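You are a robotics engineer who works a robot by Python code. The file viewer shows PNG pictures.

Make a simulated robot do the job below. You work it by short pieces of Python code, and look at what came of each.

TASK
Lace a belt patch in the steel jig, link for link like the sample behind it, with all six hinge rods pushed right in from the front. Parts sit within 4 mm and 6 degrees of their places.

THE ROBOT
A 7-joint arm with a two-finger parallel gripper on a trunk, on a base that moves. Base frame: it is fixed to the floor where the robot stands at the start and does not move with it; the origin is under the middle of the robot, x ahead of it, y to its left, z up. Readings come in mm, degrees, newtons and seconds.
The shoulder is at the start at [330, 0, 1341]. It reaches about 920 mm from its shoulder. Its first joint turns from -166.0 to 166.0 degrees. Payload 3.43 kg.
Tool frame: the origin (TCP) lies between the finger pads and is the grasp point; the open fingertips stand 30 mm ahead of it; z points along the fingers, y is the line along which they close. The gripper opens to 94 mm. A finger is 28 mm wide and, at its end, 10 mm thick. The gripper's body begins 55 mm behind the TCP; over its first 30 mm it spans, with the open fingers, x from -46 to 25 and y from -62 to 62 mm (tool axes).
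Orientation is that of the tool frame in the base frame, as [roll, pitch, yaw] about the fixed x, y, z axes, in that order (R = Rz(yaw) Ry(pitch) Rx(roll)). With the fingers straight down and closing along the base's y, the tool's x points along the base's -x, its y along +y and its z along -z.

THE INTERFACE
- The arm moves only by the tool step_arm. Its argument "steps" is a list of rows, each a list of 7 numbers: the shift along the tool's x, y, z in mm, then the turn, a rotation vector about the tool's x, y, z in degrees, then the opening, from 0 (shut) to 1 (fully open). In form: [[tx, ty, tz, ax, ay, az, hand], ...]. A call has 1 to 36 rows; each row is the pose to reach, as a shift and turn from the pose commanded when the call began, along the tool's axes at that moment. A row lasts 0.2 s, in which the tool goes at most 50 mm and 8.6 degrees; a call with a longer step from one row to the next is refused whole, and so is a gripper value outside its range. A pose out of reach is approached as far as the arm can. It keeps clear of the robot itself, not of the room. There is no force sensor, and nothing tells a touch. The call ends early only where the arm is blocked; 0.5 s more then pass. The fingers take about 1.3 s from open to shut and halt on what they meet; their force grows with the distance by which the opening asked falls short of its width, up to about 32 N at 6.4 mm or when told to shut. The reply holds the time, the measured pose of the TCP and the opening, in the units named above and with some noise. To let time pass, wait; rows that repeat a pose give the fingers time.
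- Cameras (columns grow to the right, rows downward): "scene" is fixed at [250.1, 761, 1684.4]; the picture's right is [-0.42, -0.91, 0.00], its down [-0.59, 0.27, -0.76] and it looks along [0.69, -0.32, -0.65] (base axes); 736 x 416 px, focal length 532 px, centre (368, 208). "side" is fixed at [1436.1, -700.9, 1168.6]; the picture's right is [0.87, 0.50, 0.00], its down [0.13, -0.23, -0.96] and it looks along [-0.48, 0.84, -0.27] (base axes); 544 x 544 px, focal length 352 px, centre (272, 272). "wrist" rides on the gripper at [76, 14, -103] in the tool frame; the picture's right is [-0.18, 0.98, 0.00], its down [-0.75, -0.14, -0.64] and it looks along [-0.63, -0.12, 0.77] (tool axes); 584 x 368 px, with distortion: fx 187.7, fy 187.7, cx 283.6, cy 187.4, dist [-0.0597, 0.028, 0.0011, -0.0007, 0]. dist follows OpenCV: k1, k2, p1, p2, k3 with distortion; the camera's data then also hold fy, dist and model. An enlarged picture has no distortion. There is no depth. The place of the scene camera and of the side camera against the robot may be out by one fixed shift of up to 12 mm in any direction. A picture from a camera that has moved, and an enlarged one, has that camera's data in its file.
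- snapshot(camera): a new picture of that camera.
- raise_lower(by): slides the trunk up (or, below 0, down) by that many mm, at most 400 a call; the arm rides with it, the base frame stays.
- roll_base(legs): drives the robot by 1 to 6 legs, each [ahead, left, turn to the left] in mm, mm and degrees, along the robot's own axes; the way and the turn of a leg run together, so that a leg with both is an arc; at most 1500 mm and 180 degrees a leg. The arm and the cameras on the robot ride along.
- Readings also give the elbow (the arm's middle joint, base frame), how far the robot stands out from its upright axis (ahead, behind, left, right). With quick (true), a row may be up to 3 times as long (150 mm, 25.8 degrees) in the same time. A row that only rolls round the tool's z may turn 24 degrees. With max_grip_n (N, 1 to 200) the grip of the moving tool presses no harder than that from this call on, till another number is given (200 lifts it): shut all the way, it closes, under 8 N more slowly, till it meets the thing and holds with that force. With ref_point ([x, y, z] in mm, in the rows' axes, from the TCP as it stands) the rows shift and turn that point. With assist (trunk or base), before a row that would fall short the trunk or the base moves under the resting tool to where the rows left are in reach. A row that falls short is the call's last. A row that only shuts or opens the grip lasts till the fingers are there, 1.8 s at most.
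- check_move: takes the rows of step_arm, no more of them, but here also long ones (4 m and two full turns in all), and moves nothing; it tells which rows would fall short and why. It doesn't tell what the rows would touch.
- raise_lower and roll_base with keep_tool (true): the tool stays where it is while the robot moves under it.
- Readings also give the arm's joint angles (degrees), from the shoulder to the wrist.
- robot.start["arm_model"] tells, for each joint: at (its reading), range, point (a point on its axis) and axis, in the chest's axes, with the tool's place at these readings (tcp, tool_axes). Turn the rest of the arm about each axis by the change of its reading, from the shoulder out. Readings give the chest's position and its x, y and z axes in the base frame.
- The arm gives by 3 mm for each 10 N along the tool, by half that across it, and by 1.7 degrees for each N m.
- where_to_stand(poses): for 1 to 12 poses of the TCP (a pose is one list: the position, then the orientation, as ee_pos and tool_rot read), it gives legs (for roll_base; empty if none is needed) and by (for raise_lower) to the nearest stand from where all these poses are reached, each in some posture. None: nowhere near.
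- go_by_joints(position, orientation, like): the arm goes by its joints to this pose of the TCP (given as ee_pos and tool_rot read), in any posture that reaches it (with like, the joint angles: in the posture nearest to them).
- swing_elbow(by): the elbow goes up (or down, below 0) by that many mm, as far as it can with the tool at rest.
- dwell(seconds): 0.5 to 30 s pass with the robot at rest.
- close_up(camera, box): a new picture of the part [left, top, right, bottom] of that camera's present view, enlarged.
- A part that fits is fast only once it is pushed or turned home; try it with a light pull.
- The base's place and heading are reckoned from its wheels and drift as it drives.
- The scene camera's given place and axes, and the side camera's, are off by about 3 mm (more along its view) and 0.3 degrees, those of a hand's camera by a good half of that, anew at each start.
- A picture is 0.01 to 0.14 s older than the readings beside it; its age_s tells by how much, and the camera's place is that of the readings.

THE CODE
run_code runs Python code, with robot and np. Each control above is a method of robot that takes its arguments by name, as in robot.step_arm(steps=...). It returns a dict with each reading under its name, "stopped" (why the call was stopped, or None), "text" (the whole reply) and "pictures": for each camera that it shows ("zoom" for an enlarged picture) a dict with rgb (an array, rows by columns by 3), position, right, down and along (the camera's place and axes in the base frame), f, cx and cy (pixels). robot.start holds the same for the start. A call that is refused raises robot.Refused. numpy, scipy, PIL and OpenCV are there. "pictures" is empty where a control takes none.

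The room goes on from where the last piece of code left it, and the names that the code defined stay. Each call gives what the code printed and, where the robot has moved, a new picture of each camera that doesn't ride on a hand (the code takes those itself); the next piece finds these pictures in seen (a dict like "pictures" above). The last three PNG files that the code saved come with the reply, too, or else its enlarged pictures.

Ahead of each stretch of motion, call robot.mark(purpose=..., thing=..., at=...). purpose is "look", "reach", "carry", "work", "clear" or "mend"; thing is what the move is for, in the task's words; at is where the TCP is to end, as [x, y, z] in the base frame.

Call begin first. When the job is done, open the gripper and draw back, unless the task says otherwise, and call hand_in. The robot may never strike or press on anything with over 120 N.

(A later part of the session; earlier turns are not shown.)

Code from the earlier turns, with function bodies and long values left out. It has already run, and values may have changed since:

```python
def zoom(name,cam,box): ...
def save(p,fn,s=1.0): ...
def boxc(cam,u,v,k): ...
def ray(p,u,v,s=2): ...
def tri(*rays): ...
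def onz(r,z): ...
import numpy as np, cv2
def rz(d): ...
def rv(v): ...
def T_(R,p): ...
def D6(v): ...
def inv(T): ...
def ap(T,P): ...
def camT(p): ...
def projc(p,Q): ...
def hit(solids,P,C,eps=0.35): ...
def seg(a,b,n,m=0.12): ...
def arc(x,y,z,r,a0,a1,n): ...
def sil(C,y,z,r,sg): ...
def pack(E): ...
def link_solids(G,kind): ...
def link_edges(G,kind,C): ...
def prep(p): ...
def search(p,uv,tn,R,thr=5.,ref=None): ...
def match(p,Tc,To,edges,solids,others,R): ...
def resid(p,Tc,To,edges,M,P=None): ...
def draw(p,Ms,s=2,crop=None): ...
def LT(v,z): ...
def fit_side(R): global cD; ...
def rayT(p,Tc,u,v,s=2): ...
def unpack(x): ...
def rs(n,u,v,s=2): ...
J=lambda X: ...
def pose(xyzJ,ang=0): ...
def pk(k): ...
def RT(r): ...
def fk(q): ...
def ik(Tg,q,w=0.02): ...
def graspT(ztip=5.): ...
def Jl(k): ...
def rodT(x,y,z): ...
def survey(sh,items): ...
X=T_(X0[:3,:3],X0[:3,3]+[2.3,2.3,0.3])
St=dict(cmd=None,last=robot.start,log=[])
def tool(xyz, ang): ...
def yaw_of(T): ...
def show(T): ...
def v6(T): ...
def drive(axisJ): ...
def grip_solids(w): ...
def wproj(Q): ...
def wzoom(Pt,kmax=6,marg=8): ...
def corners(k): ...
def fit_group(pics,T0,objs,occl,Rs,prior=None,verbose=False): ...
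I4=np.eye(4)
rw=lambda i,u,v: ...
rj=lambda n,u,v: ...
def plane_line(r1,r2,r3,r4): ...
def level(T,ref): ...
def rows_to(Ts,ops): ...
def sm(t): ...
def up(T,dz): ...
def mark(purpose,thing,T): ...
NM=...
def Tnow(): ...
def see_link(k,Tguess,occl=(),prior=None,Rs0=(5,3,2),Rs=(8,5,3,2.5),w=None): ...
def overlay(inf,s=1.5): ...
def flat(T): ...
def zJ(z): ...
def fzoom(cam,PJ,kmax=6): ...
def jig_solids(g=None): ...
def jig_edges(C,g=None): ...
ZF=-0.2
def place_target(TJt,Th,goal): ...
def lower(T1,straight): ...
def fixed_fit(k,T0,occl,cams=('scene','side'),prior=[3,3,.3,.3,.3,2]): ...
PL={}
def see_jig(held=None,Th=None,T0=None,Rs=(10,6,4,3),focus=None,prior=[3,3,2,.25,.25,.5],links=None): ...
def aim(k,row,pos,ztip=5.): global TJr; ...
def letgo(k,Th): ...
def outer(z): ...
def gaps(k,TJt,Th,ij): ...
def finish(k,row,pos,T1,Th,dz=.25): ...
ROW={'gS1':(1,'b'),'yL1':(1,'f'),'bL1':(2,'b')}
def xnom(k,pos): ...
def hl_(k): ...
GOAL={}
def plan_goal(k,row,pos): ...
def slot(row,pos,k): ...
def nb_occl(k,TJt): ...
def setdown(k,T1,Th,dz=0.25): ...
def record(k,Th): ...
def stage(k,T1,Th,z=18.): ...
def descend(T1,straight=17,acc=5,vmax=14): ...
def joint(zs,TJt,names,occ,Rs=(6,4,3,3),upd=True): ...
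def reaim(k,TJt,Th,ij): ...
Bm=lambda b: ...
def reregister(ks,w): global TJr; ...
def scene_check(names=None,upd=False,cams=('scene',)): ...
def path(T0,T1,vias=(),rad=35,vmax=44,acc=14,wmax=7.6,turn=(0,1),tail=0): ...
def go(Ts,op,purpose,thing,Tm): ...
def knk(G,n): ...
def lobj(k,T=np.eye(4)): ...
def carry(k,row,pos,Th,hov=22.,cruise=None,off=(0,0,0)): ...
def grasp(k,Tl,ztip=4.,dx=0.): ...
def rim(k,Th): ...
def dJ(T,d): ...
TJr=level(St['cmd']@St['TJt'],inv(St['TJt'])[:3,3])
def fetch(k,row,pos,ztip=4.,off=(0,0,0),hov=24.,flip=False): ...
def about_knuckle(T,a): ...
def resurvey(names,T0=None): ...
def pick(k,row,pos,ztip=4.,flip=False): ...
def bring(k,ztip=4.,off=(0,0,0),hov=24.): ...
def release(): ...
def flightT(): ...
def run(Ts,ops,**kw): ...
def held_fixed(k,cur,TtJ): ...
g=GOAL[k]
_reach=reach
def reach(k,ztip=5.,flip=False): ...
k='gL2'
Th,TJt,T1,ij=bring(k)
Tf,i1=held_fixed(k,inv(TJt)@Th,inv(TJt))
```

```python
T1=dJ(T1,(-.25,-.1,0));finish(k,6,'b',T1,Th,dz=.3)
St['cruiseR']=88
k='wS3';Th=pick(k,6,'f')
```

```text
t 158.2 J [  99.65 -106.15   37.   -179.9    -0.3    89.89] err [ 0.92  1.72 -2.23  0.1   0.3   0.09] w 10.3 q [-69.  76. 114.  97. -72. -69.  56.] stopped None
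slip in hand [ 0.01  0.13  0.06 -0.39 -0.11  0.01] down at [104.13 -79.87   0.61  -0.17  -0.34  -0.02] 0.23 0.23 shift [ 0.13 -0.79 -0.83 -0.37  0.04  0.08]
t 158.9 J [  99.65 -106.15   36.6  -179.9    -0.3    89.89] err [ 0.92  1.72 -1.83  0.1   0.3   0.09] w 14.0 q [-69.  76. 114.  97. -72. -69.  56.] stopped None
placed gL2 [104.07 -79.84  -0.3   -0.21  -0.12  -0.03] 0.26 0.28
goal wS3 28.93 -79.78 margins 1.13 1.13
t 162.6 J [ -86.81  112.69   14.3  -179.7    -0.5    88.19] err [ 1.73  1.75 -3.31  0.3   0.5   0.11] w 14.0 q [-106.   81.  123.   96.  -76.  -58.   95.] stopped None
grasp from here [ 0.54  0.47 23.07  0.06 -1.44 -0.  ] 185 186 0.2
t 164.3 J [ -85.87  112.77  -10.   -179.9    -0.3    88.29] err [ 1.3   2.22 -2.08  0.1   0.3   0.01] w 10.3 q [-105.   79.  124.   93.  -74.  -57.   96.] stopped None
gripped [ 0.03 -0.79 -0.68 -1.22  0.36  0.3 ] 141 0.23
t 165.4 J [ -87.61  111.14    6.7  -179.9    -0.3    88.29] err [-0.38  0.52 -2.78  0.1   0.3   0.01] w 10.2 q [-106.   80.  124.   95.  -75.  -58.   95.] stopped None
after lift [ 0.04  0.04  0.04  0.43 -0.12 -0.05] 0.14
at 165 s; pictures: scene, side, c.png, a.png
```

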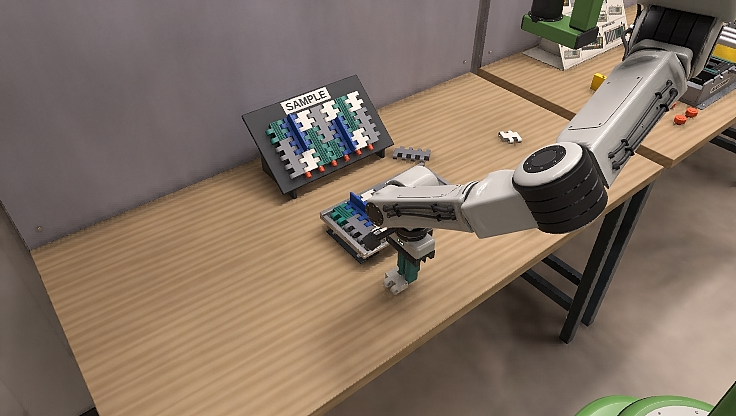

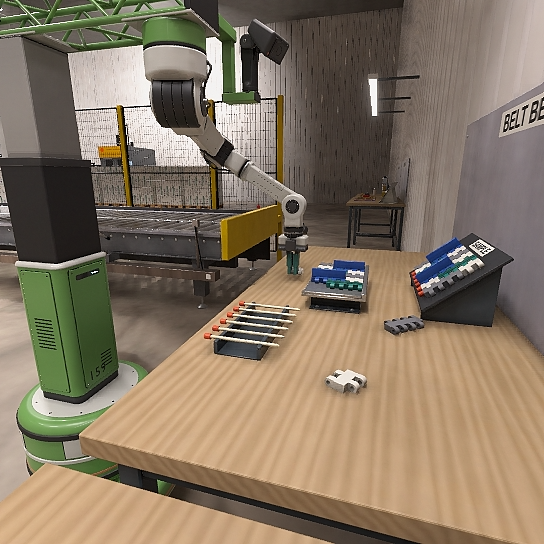

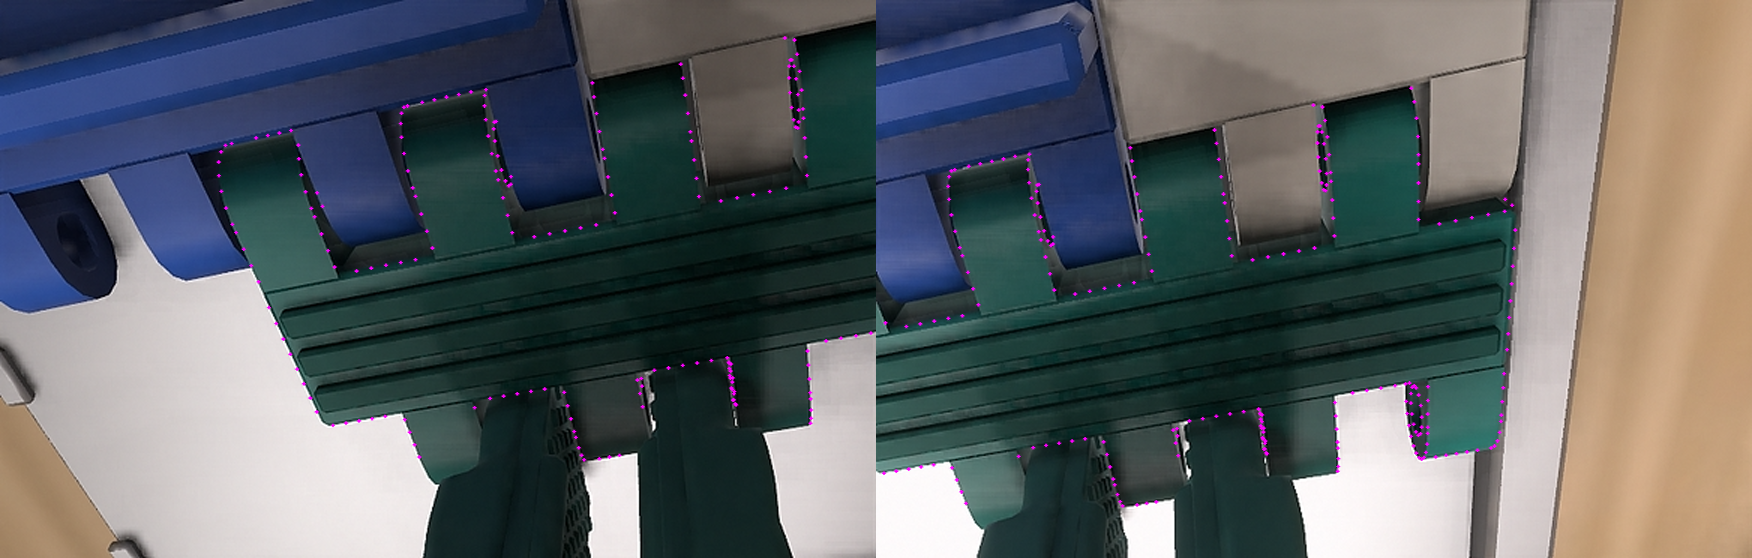

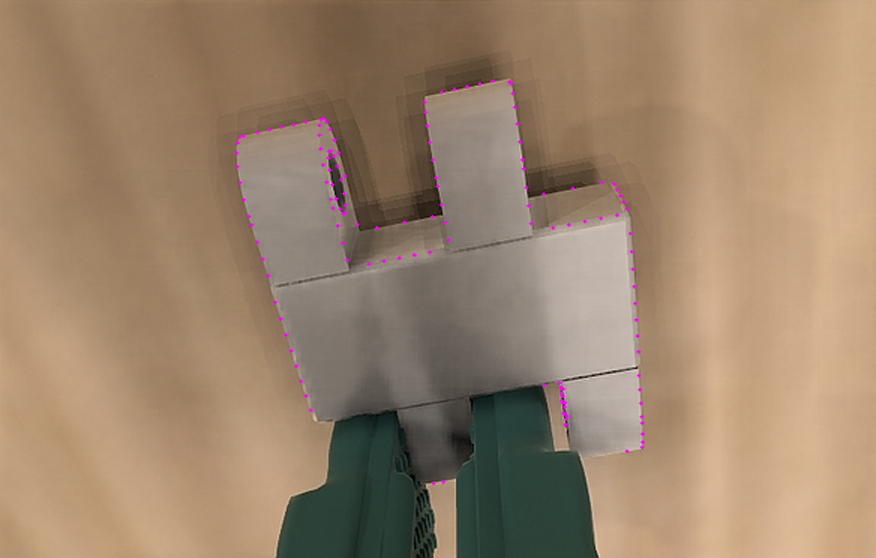

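```python
St['cruise']=57
Th,TJt,T1,ij=bring(k)
Tf,i1=held_fixed(k,inv(TJt)@Th,inv(TJt));print('fixed',show(Tf),i1['n'],i1['e'])
```

```text
t 169.4 J [  23.44 -106.85   58.6  -179.8    -0.6    89.79] err [-0.37  0.76 -0.8   0.2   0.6   0.21] w 10.2 q [-79.  78. 116. 112. -68. -72.  50.] stopped None
in hand [ 0.05 -1.62 -2.46 -5.84  0.31  0.09] 142 0.2
held in J [ 29.29 -80.91  21.92  -5.45   0.39  -0.07] 1625 1634 0.26 shift [-0.48 -0.72 -1.17 -0.39 -0.08  0.15]
move [ 1.12 -0.33 22.12  0.    0.   -0.07]
Traceback (most recent call last):
  File "code72", line 3, in <module>
    Th,TJt,T1,ij=bring(k)
                 ~~~~~^^^
  File "code61", line 19, in bring
    if inf['e']>.4 or np.abs(v6(graspT(ztip)@Th)[3:]).max()>2.5: raise RuntimeError('slipped')
                                                                 ^^^^^^^^^^^^^^^^^^^^^^^^^^^^^
RuntimeError: slipped
at 169 s; pictures: scene, side, a.png, b.png
```

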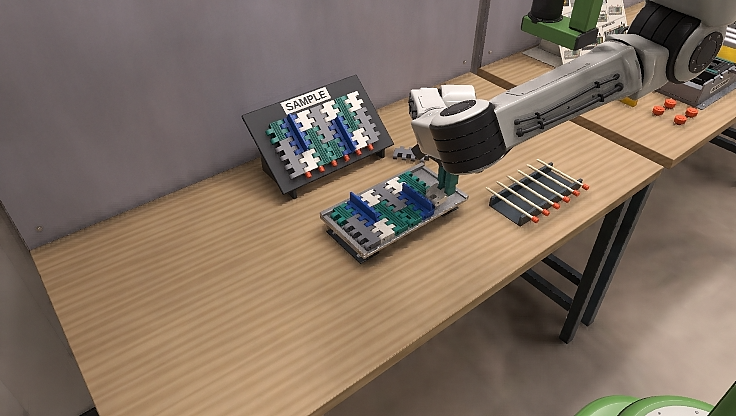

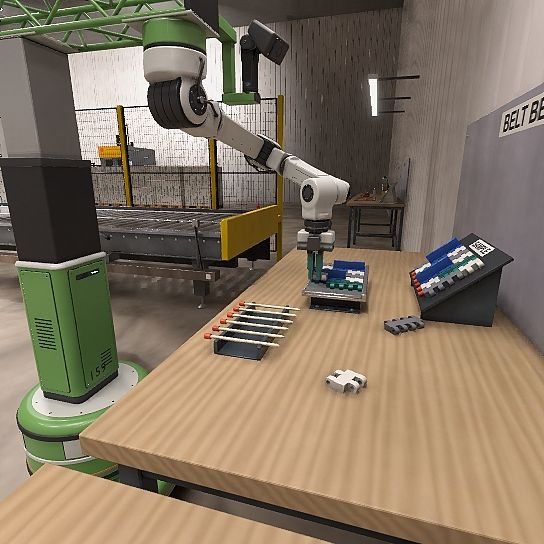

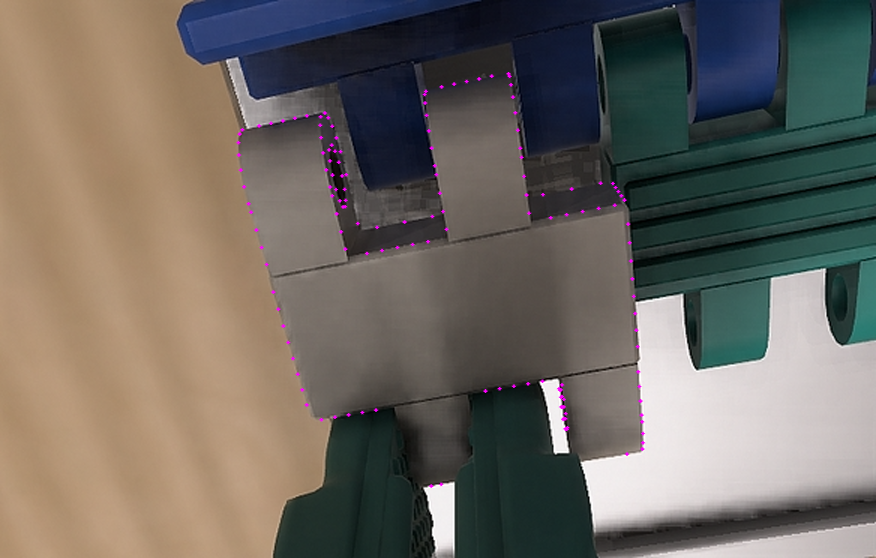

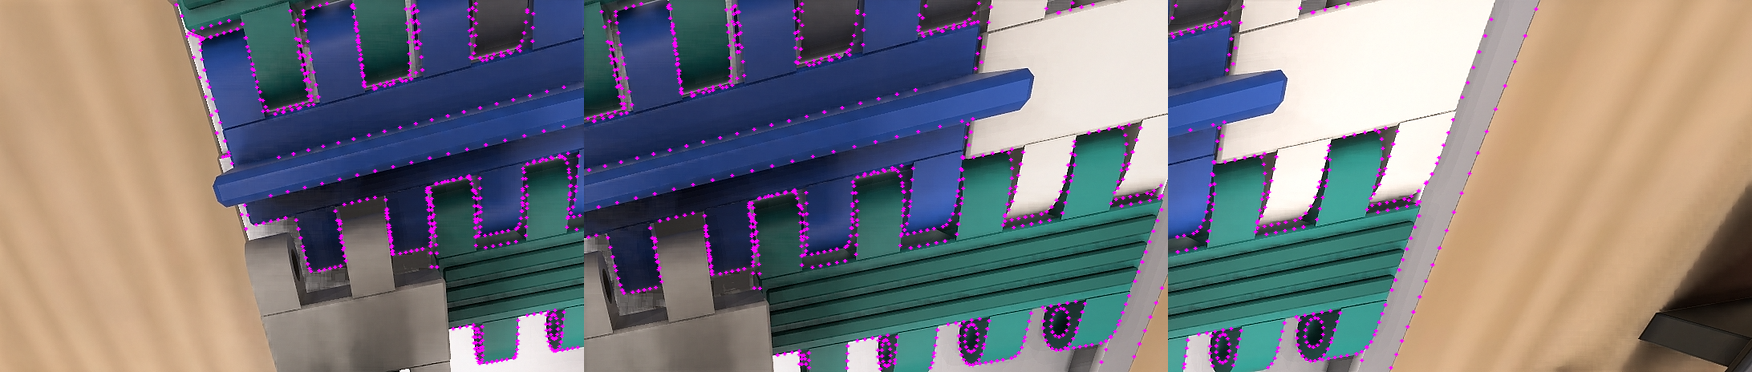

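```python
def held_any(k,Th0,zt=4):
    TJt,ij=see_jig(k,Th0);zz=[wzoom(ap(Th0,corners(k)*[.55,1,1]+[s*23,0,0])) for s in(-1,1)] if k[1]=='L' else [wzoom(ap(Th0,corners(k)))]
    Th,i1=fit_group([(z,X) for z in zz],Th0,[lobj(k)],[(I4,grip_solids(10))]+nb_occl(k,TJt),[8,5,3,2.5],prior=[3,3,3,10,1,2]);i1['zs']=zz
    cur=inv(TJt)@Th;print('held',show(cur),'far knuckle',ap(cur,[0,20,7.9]),'near',ap(cur,[0,-20,7.9]),i1['e'],ij['e']);St['TJt']=TJt
    return Th,TJt,cur,i1
Th,TJt,cur,i1=held_any(k,about_knuckle(inv(graspT(4)),-6))
F=ap(cur,[0,20,7.9]);g=GOAL[k]
T1=dJ(St['cmd'],(g[0,3]-F[0]-.25,g[1,3]+20-F[1]-.1,7.9+ZF-F[2]-.5));print(v6(inv(St['cmd'])@T1))
mark('carry',NM['wS'],T1);run(descend(T1,straight=15,acc=4,vmax=8),0.)
Th,TJt,cur,i1=held_any(k,Th);save(overlay(i1,1.5),'a.png')
```

```text
held [ 29.28 -80.86  21.97  -5.23   0.43  -0.12] far knuckle [ 29.37 -60.23  28.02] near [  29.31 -100.06   31.66] 0.22 0.26
[ 0.34 -0.68 20.82  0.    0.    0.  ]
t 170.6 J [  23.58 -105.03   38.7  -179.8    -0.7    89.79] err [ 1.11  1.58 -1.72  0.2   0.7   0.21] w 10.2 q [-79.  76. 118. 110. -66. -70.  51.] stopped None
held [ 28.6  -80.49   1.16  -5.35   0.16  -0.04] far knuckle [ 28.63 -59.84   7.16] near [ 28.61 -99.66  10.89] 0.36 0.26
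at 171 s; pictures: scene, side, a.png
```

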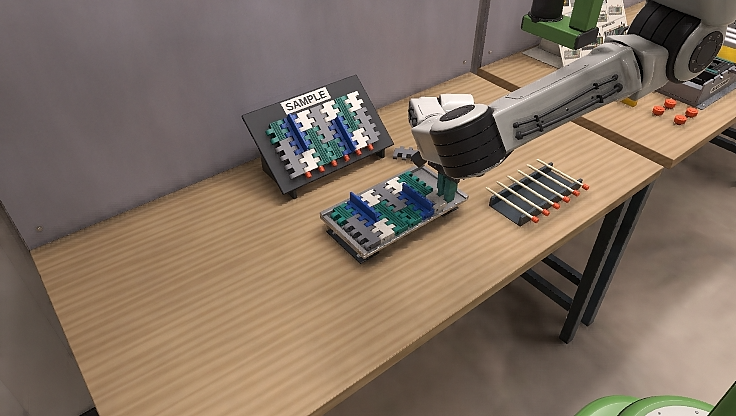

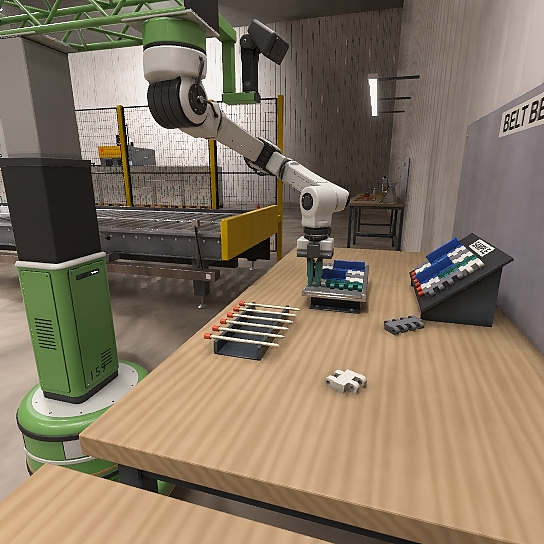

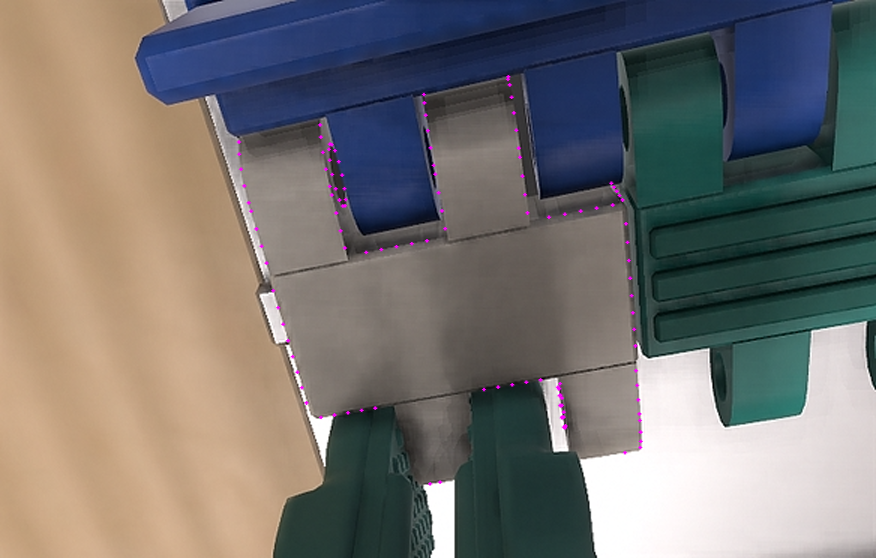

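```python
mark('clear',NM['wS'],St['cmd']);release()
PL[k]=GOAL[k].copy();T=resurvey(['wS3','gL2','bL2','wS4'],T0=St['TJt'])
St['cruiseR']=66
k='wS5';Th=pick(k,7,'b')
sc=scene_check(['bL2','wS4','gL2','wS3'])
```

```text
t 171.5 J [  23.97 -104.3    37.3  -179.6    -0.3    89.69] err [ 1.84  1.97 -0.32  0.4   0.3   0.31] w 14.4 q [-79.  76. 118. 110. -66. -70.  51.] stopped None
joint e 0.23 jig pts 70 frame change [ 0.12  0.17  1.68  0.27 -0.28  0.02]
   wS3 [ 29.17 -79.78  -2.  ] change [ 0.23  0.01 -2.  ] 224
   gL2 [104.3  -79.84  -0.08] change [ 0.23 -0.   -0.05] 778
   bL2 [ 54.07 -39.51   0.43] change [ 0.05  0.04 -0.07] 627
   wS4 [129.11 -40.77  -0.06] change [0.1  0.08 0.25] 118
goal wS5 129.02 -119.88 margins 1.15 1.28
t 175.6 J [ 166.53 -511.62    9.7   180.     -0.2   153.59] err [ 0.04  0.12  1.29 -0.    0.2   0.09] w 14.4 q [ -9.  58.  85.  67. -58. -82. -32.] stopped None
grasp from here [ 0.85 -1.96 20.3   0.05 -1.36 -0.05] 188 191 0.22
t 177.5 J [ 165.06 -513.83  -10.3   180.     -0.2   153.49] err [-0.47 -0.15  0.99 -0.    0.2   0.24] w 10.4 q [ -8.  56.  85.  64. -57. -80. -30.] stopped None
gripped [ 0.19 -0.08 -0.22 -1.27  0.5  -0.44] 147 0.33
t 178.6 J [ 163.92 -513.44    5.7   180.     -0.2   153.59] err [ 0.73 -0.31  0.99 -0.    0.2   0.14] w 10.3 q [ -9.  57.  84.  66. -58. -82. -31.] stopped None
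after lift [ 0.08  0.07  0.02  0.25 -0.32  0.1 ] 0.29
bL2 (5, 'f') [ 54.2  -39.53   0.77] wrist said [ 54.07 -39.51   0.43] 180 0.32
wS4 (5, 'b') [129.   -40.85   0.16] wrist said [129.11 -40.77  -0.06] 95 0.22
gL2 (6, 'b') [104.31 -79.86   0.01] wrist said [104.3  -79.84  -0.08] 220 0.25
wS3 (6, 'f') [ 30.06 -79.98   0.16] wrist said [ 29.17 -79.78  -2.  ] 161 0.27
at 179 s; pictures: scene, side, a.png
```

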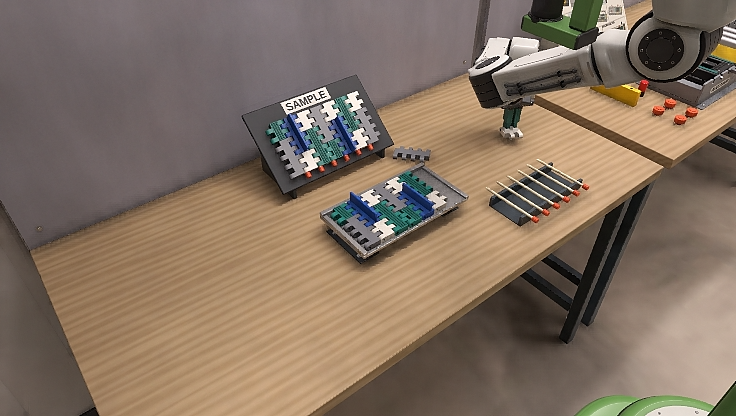

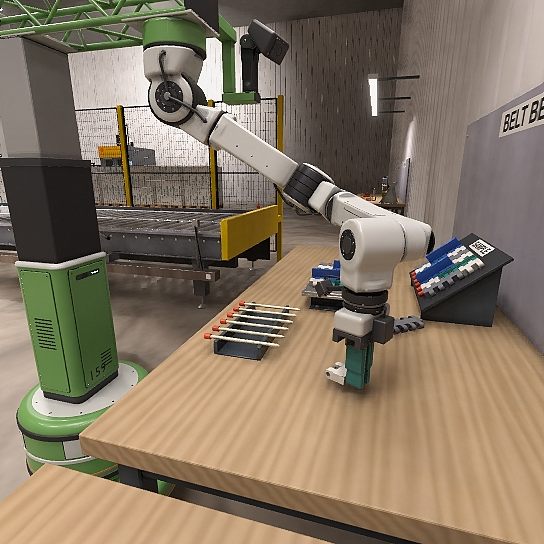

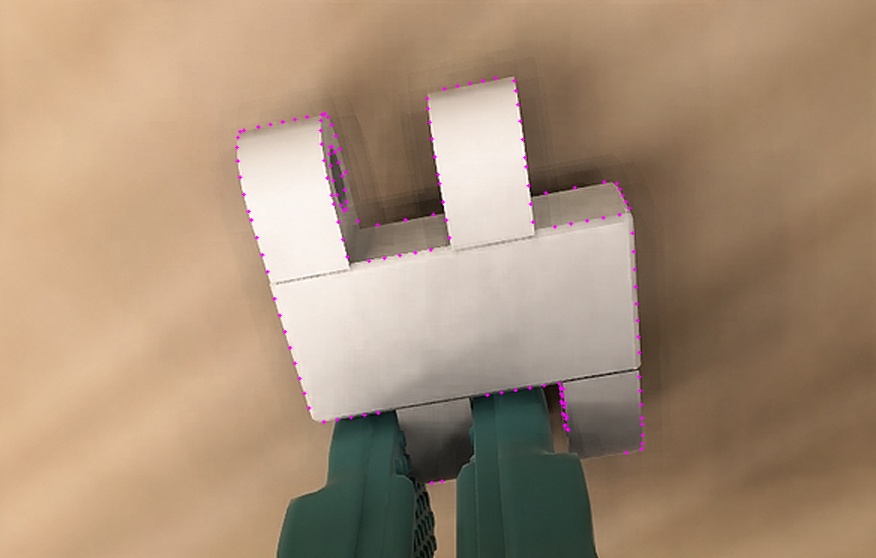

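```python
for j in sc: PL[j]=LT([sc[j][0,3],sc[j][1,3],yaw_of(sc[j])],ZF)
St['cruise']=44
row,pos=ROW[k];carry(k,row,pos,inv(graspT(4)),hov=24)
Th,TJt,cur,i1=held_any(k,Th);save(overlay(i1,1.5),'a.png');print('in hand',v6(graspT(4)@Th))
Tf,i2=held_fixed(k,cur,inv(TJt));print('fixed',show(Tf),i2['n'],i2['e']);save(overlay(dict(zs=i2['zs'][1:],Ms=i2['Ms']),2),'b.png')
```

```text
t 182.7 J [ 123.77 -146.43   57.8  -179.8    -0.2    89.79] err [0.15 1.   0.   0.2  0.2  0.21] w 10.3 q [-65.  71. 105.  97. -69. -78.  54.] stopped None
held [ 129.07 -119.18   23.75   -0.93    0.22   -0.33] far knuckle [129.21 -99.05  31.33] near [ 128.99 -139.05   31.98] 0.27 0.31
in hand [ 0.23 -0.01 -0.26 -0.95  0.32 -0.34]
fixed [ 128.99 -119.18   23.71   -0.28    0.77   -0.33] 247 0.29
at 183 s; pictures: scene, side, a.png, b.png
```

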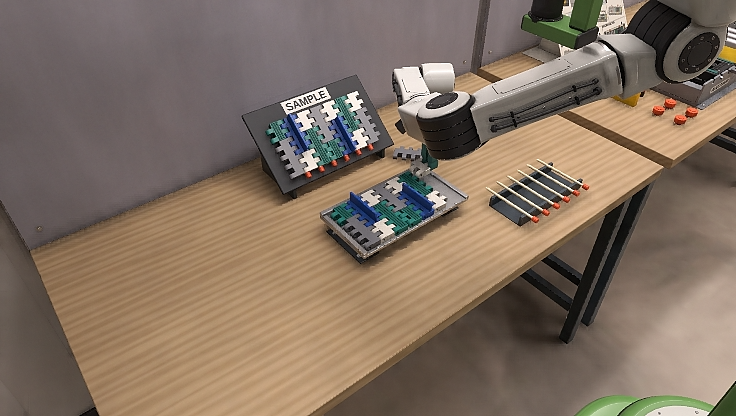

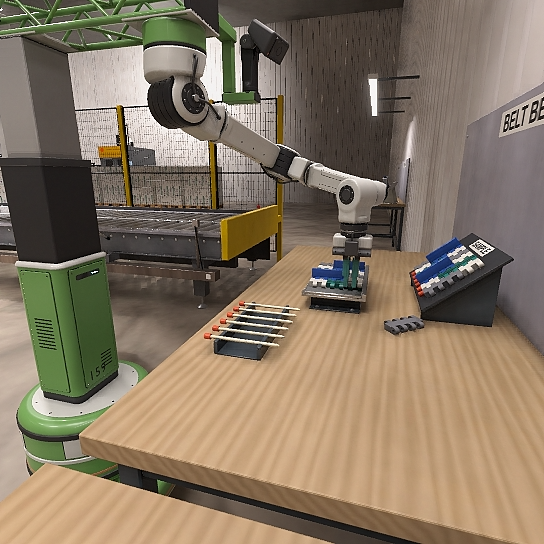

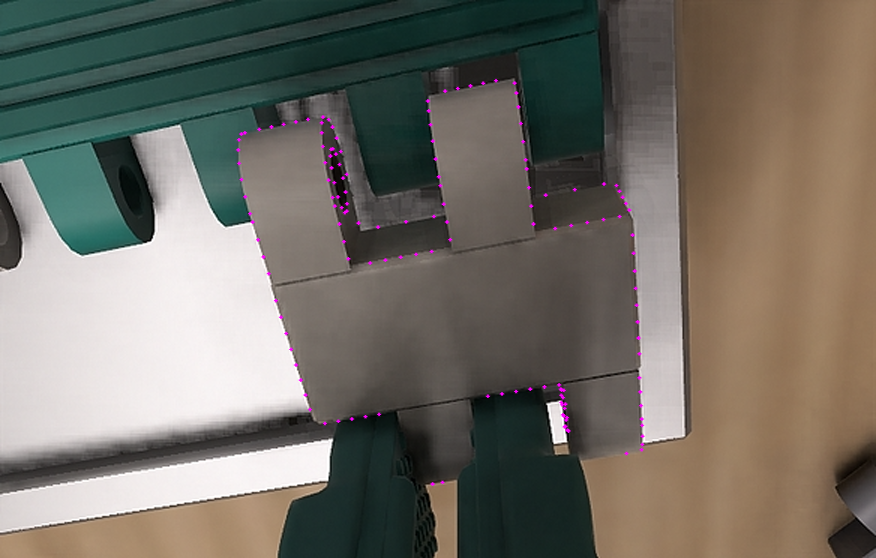

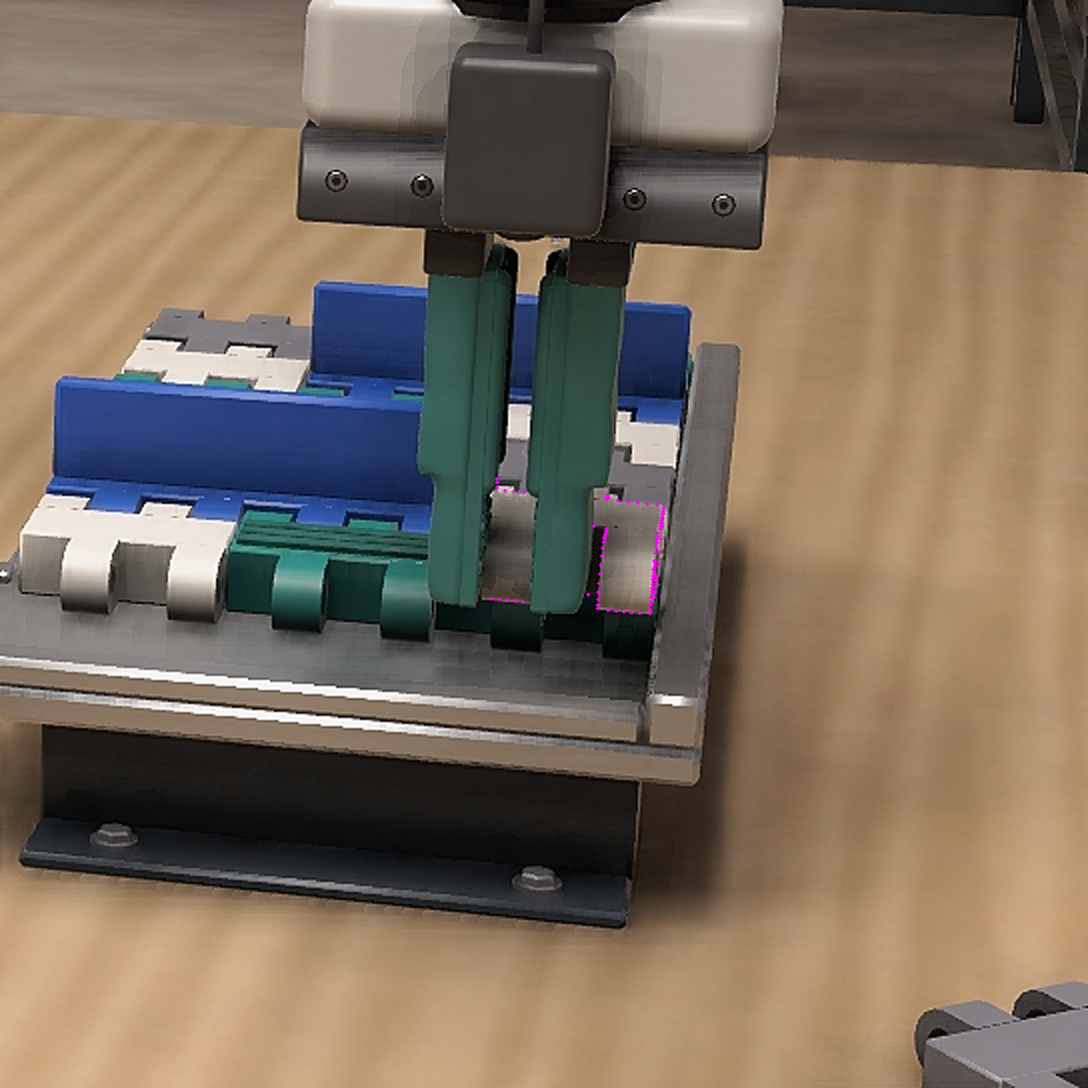

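```python
T1=dJ(St['cmd'],(.05,-.65,3.2-23.7));T1[:3,:3]=rz(.3)@T1[:3,:3]
mark('carry',NM['wS'],T1);run(descend(T1,straight=14,acc=4,vmax=8),0.)
Th,TJt,cur,i1=held_any(k,Th);save(overlay(i1,1.5),'a.png');print('in hand',v6(graspT(4)@Th))
if cur[2,3]<4.6 and abs(cur[0,3]-129.2)<.9 and abs(cur[1,3]+119.9)<1:
    mark('clear',NM['wS'],St['cmd']);release()
    PL[k]=LT([cur[0,3],cur[1,3],yaw_of(cur)],ZF);Th,TJt,cur,i1=held_any(k,TJt@PL[k]);PL[k]=LT([cur[0,3],cur[1,3],yaw_of(cur)],ZF);save(overlay(i1,1.5),'b.png')
```

```text
t 184.0 J [ 124.23 -147.06   44.3   179.6    -0.6    90.49] err [ 0.16  1.41 -7.   -0.4   0.6  -0.19] w 10.4 q [-65.  70. 107.  96. -67. -76.  53.] stopped None
time: 184.0
ee_pos: [1174.2, 160.7, 908.5]
tool_rot: [179.6, -0.6, 104.4]
grip_width: 10.4
joint angles: [-64.7, 70.1, 106.6, 95.5, -67.2, -76.4, 53.0]
elbow: [891.9, 307.3, 1206.7]
joints allow a turn about the tool's z of: [120.0, -260.0]
trunk travel left (down, up): [-535.0, 75.0]
robot x, y, heading: [468.4, -104.4, 13.8]
stands out: [836.0, 451.0, 374.0, 320.0]
chest position: [788.7, -25.9, 1340.6]
chest axes: [[0.9702, 0.2425, 0.0004], [-0.2425, 0.9702, 0.0], [-0.0004, -0.0001, 1.0]]
Traceback (most recent call last):
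  File "code76", line 3, in <module>
    mark('carry',NM['wS'],T1);run(descend(T1,straight=14,acc=4,vmax=8),0.)
                              ~~~^^^^^^^^^^^^^^^^^^^^^^^^^^^^^^^^^^^^^^^^^
  File "code64", line 7, in run
    if r['stopped'] or np.linalg.norm(e[:3])>7: print(r['text']); raise RuntimeError('move fell short')
                                                                  ^^^^^^^^^^^^^^^^^^^^^^^^^^^^^^^^^^^^^
RuntimeError: move fell short
at 184 s; pictures: scene, side
```

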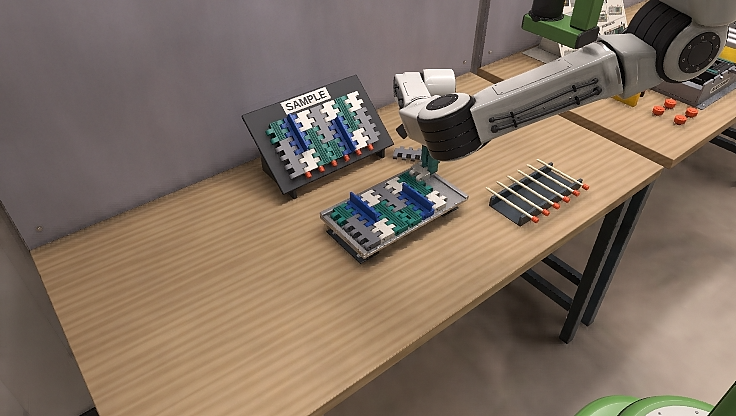

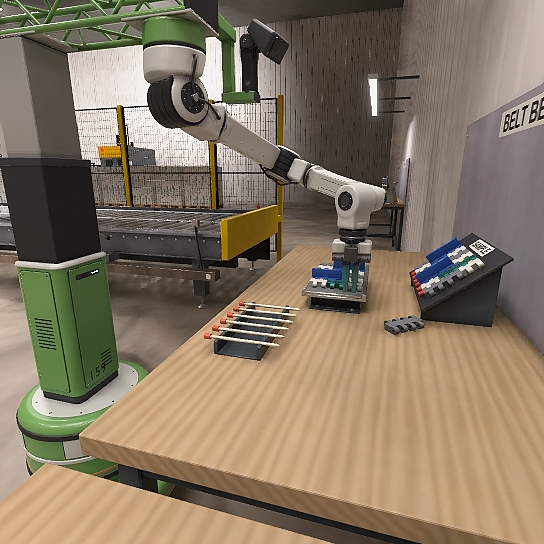

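```python
T0=inv(RT(St['last']))@TJr
TJt,ij=see_jig(k,Th,T0=T0,Rs=(14,10,6,4,3),prior=[3,3,3,.6,.6,.6]);zz=wzoom(ap(Th,corners(k)))
Th2,i1=fit_group([(zz,X)],Th,[lobj(k)],[(I4,grip_solids(10))]+nb_occl(k,TJt),[12,8,5,3,2.5],prior=[3,3,3,10,5,2]);i1['zs']=[zz]
cur=inv(TJt)@Th2;print('held',show(cur),'in hand',v6(graspT(4)@Th2),i1['e'],ij['e'])
print('back face corners',ap(cur,[[24.5,11,0],[24.5,-20,0]]))
save(overlay(i1,2),'a.png');save(fzoom('side',ap(cur,corners(k))),'b.png',2);save(fzoom('scene',ap(cur,corners(k))),'c.png',2)
```

```text
held [ 129.69 -120.09   10.53   -0.06   -2.17    0.55] in hand [ 0.41  0.11  0.2  -0.5  -1.4  -0.1 ] 0.28 0.32
back face corners [[ 154.06 -108.86   11.44]
 [ 154.36 -139.86   11.48]]
at 184 s; pictures: a.png, b.png, c.png
```

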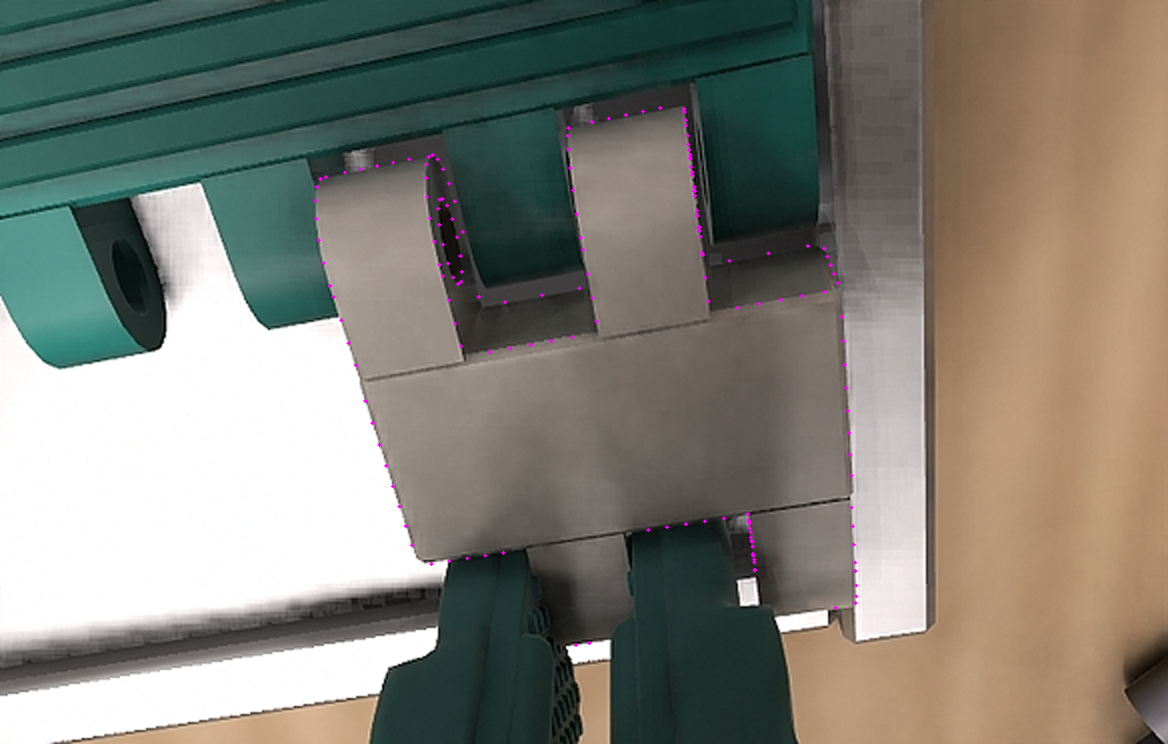

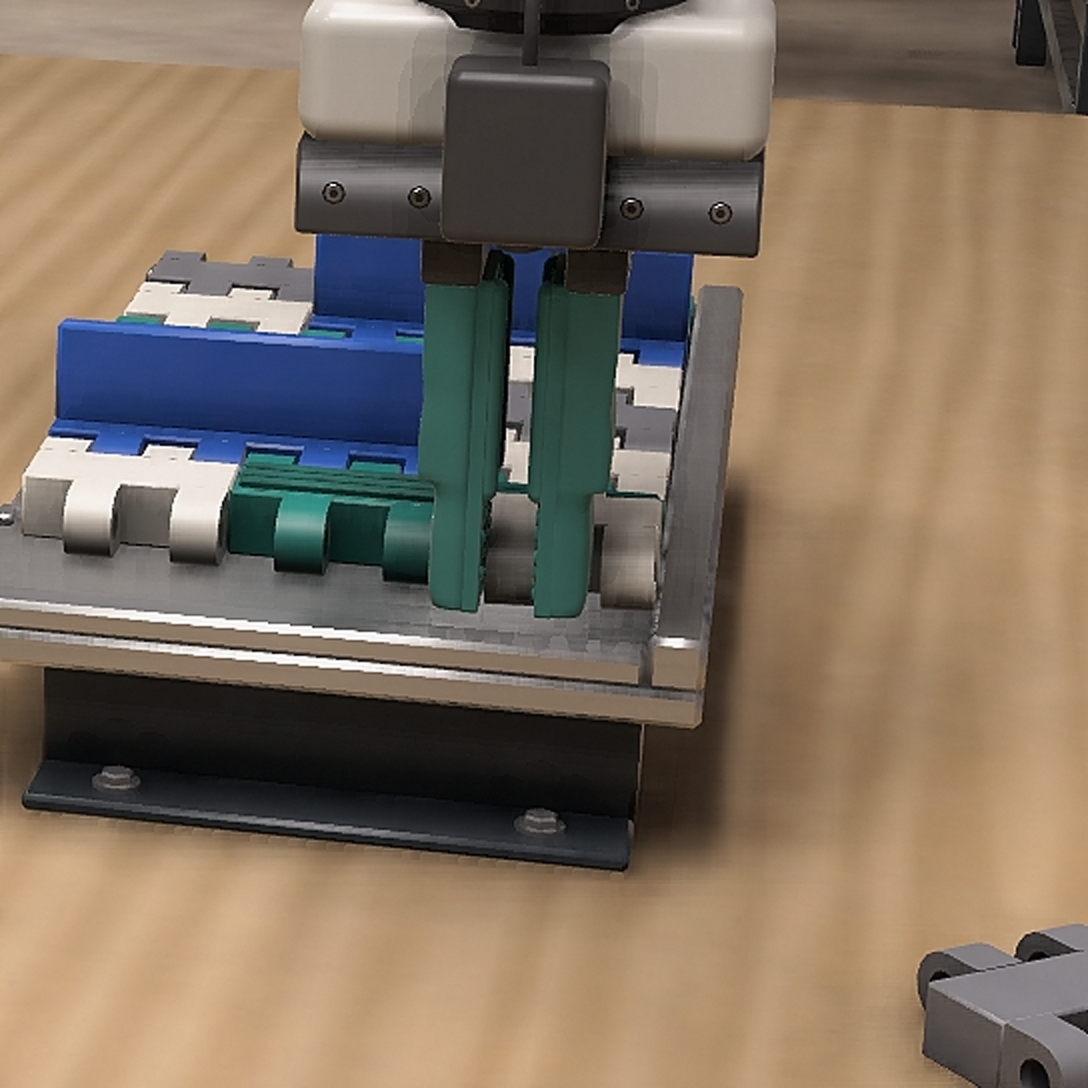

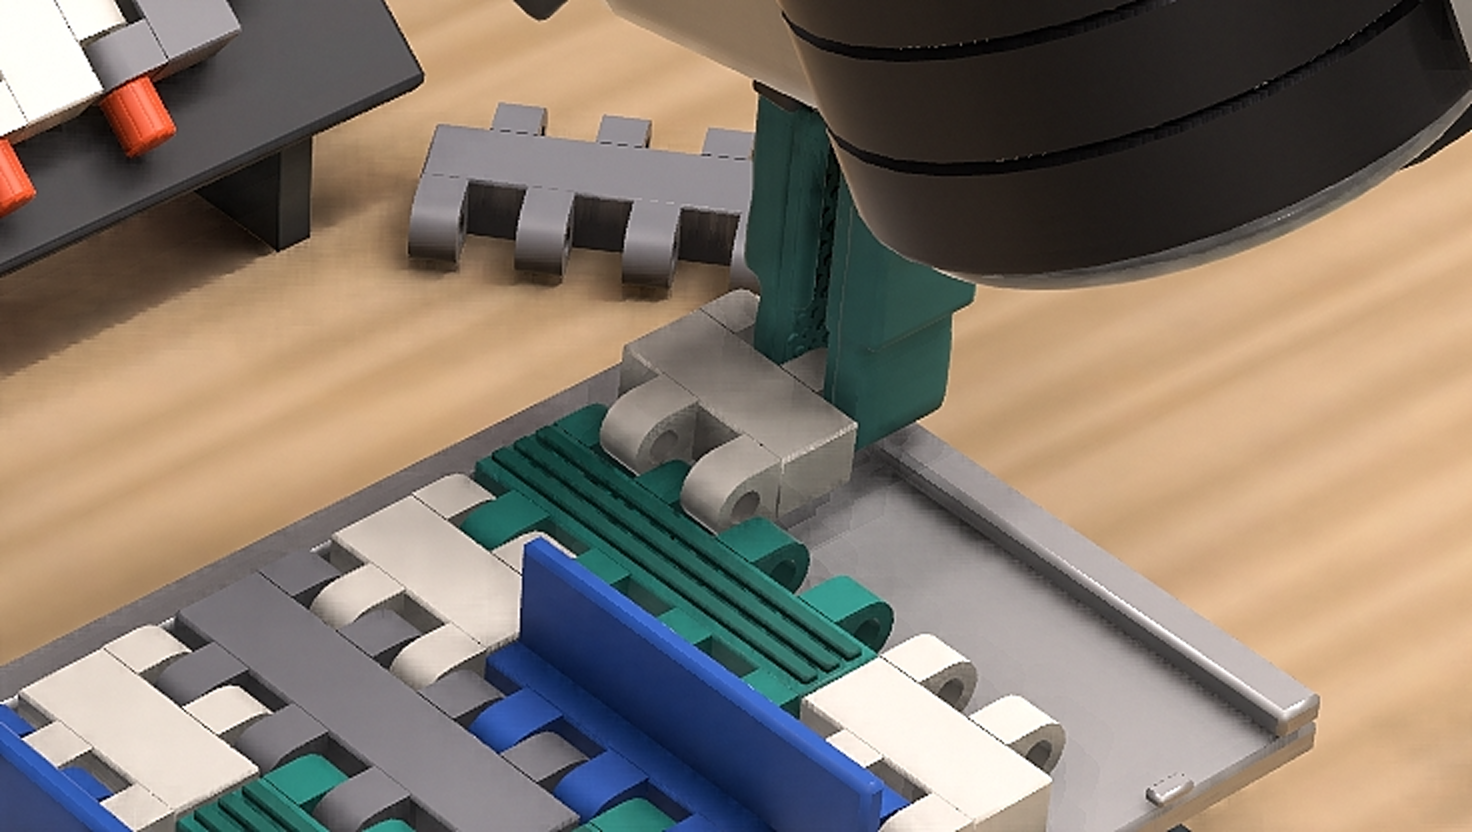

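```python
T0=St['cmd'];mark('mend',NM['wS'],dJ(T0,(-.7,0,0)))
run([dJ(T0,d) for d in((0,0,3),(0,0,7.5),(-.3,0,9.8),(-.7,0,10.3))],0.)
Th,TJt,cur,i1=held_any(k,Th2);print('in hand',v6(graspT(4)@Th),'back face',ap(cur,[[24.5,11,0],[24.5,-20,0]]));save(overlay(i1,2),'a.png')
```

```text
t 184.9 J [ 124.28 -146.04   48.6  -179.9    -0.2    90.49] err [ 1.18  2.17 -1.    0.1   0.2  -0.19] w 10.5 q [-65.  70. 106.  96. -68. -77.  54.] stopped None
held [ 128.88 -119.38   14.14   -0.13   -1.55    0.72] far knuckle [128.41 -99.37  21.99] near [ 128.92 -139.37   22.08] 0.25 0.32
in hand [ 0.32  0.15  0.65 -0.18 -1.48  0.21] back face [[ 153.23 -108.07   14.78]
 [ 153.62 -139.07   14.84]]
at 185 s; pictures: scene, side, a.png
```

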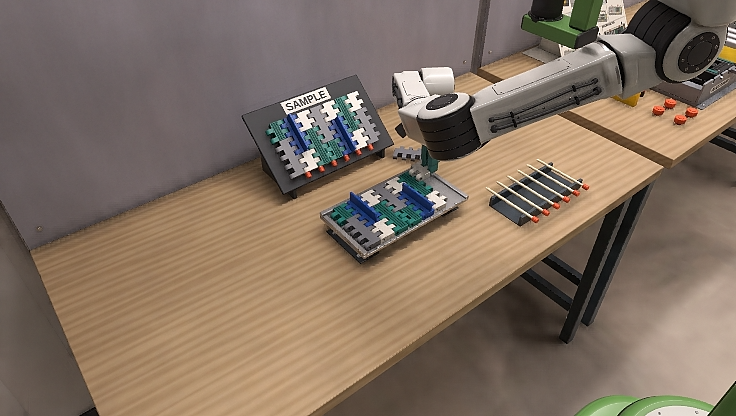

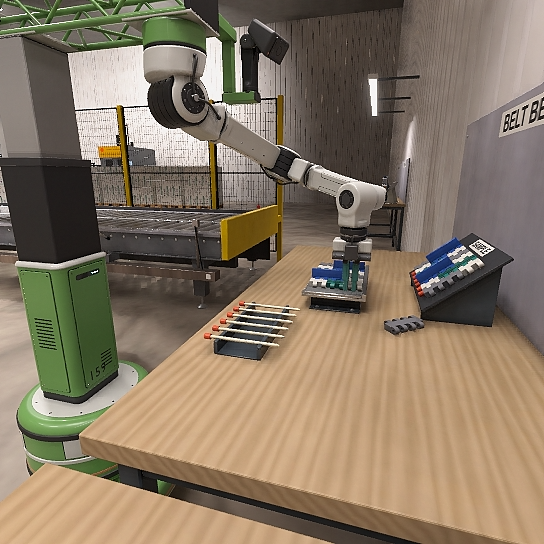

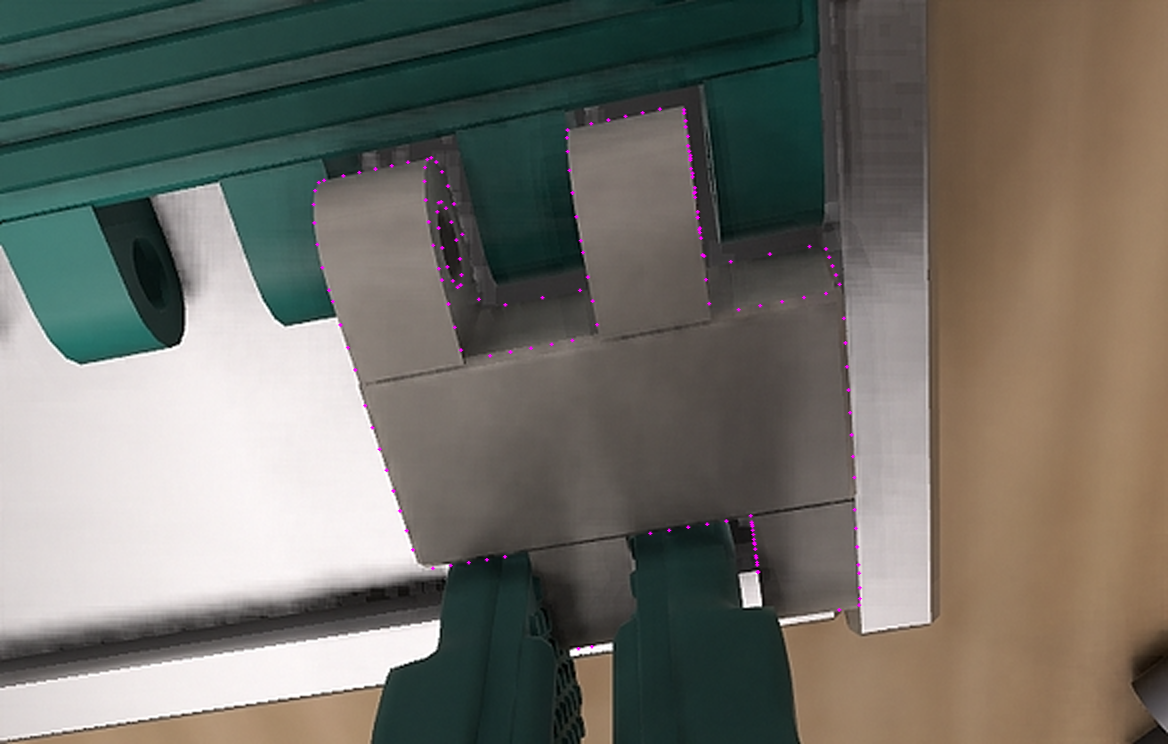

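```python
g=T_(I4[:3,:3],[128.65,-119.8,13.6]);Ta=place_target(TJt,Th,g);T1=up(Ta,4.1-13.6)
mark('mend',NM['wS'],T1);run([Ta]+path(Ta,T1,acc=3,vmax=5),0.)
Th,TJt,cur,i1=held_any(k,Th);save(overlay(i1,1.5),'a.png');print('in hand',v6(graspT(4)@Th))
if cur[2,3]<5.2 and abs(cur[0,3]-129)<.9 and abs(cur[1,3]+119.9)<1:
    mark('clear',NM['wS'],St['cmd']);release()
    PL[k]=LT([cur[0,3],cur[1,3],yaw_of(cur)],ZF);Th,TJt,cur,i1=held_any(k,TJt@PL[k]);PL[k]=LT([cur[0,3],cur[1,3],yaw_of(cur)],ZF);save(overlay(i1,1.5),'b.png')
```

```text
t 186.2 J [ 122.6  -145.73   37.7  -179.8    -0.2    89.39] err [ 1.84  1.04 -0.13  0.2   0.2   0.19] w 10.4 q [-65.  70. 107.  95. -68. -76.  55.] stopped None
held [ 128.14 -120.06    3.72   -0.49   -1.47   -0.21] far knuckle [128.01 -99.99  11.45] near [ 127.86 -139.99   11.79] 0.19 0.33
in hand [ 0.32  0.21  0.61 -0.53 -1.51  0.25]
t 187.0 J [ 123.11 -145.75   39.   -179.8    -0.1    89.49] err [ 1.82  1.55 -1.43  0.2   0.1   0.09] w 13.5 q [-65.  70. 107.  95. -68. -76.  55.] stopped None
held [ 128.59 -120.67   -0.26   -1.41    0.32    0.68] far knuckle [ 128.39 -100.49    7.15] near [ 128.87 -140.47    8.13] 0.23 0.36
at 187 s; pictures: scene, side, a.png, b.png
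```

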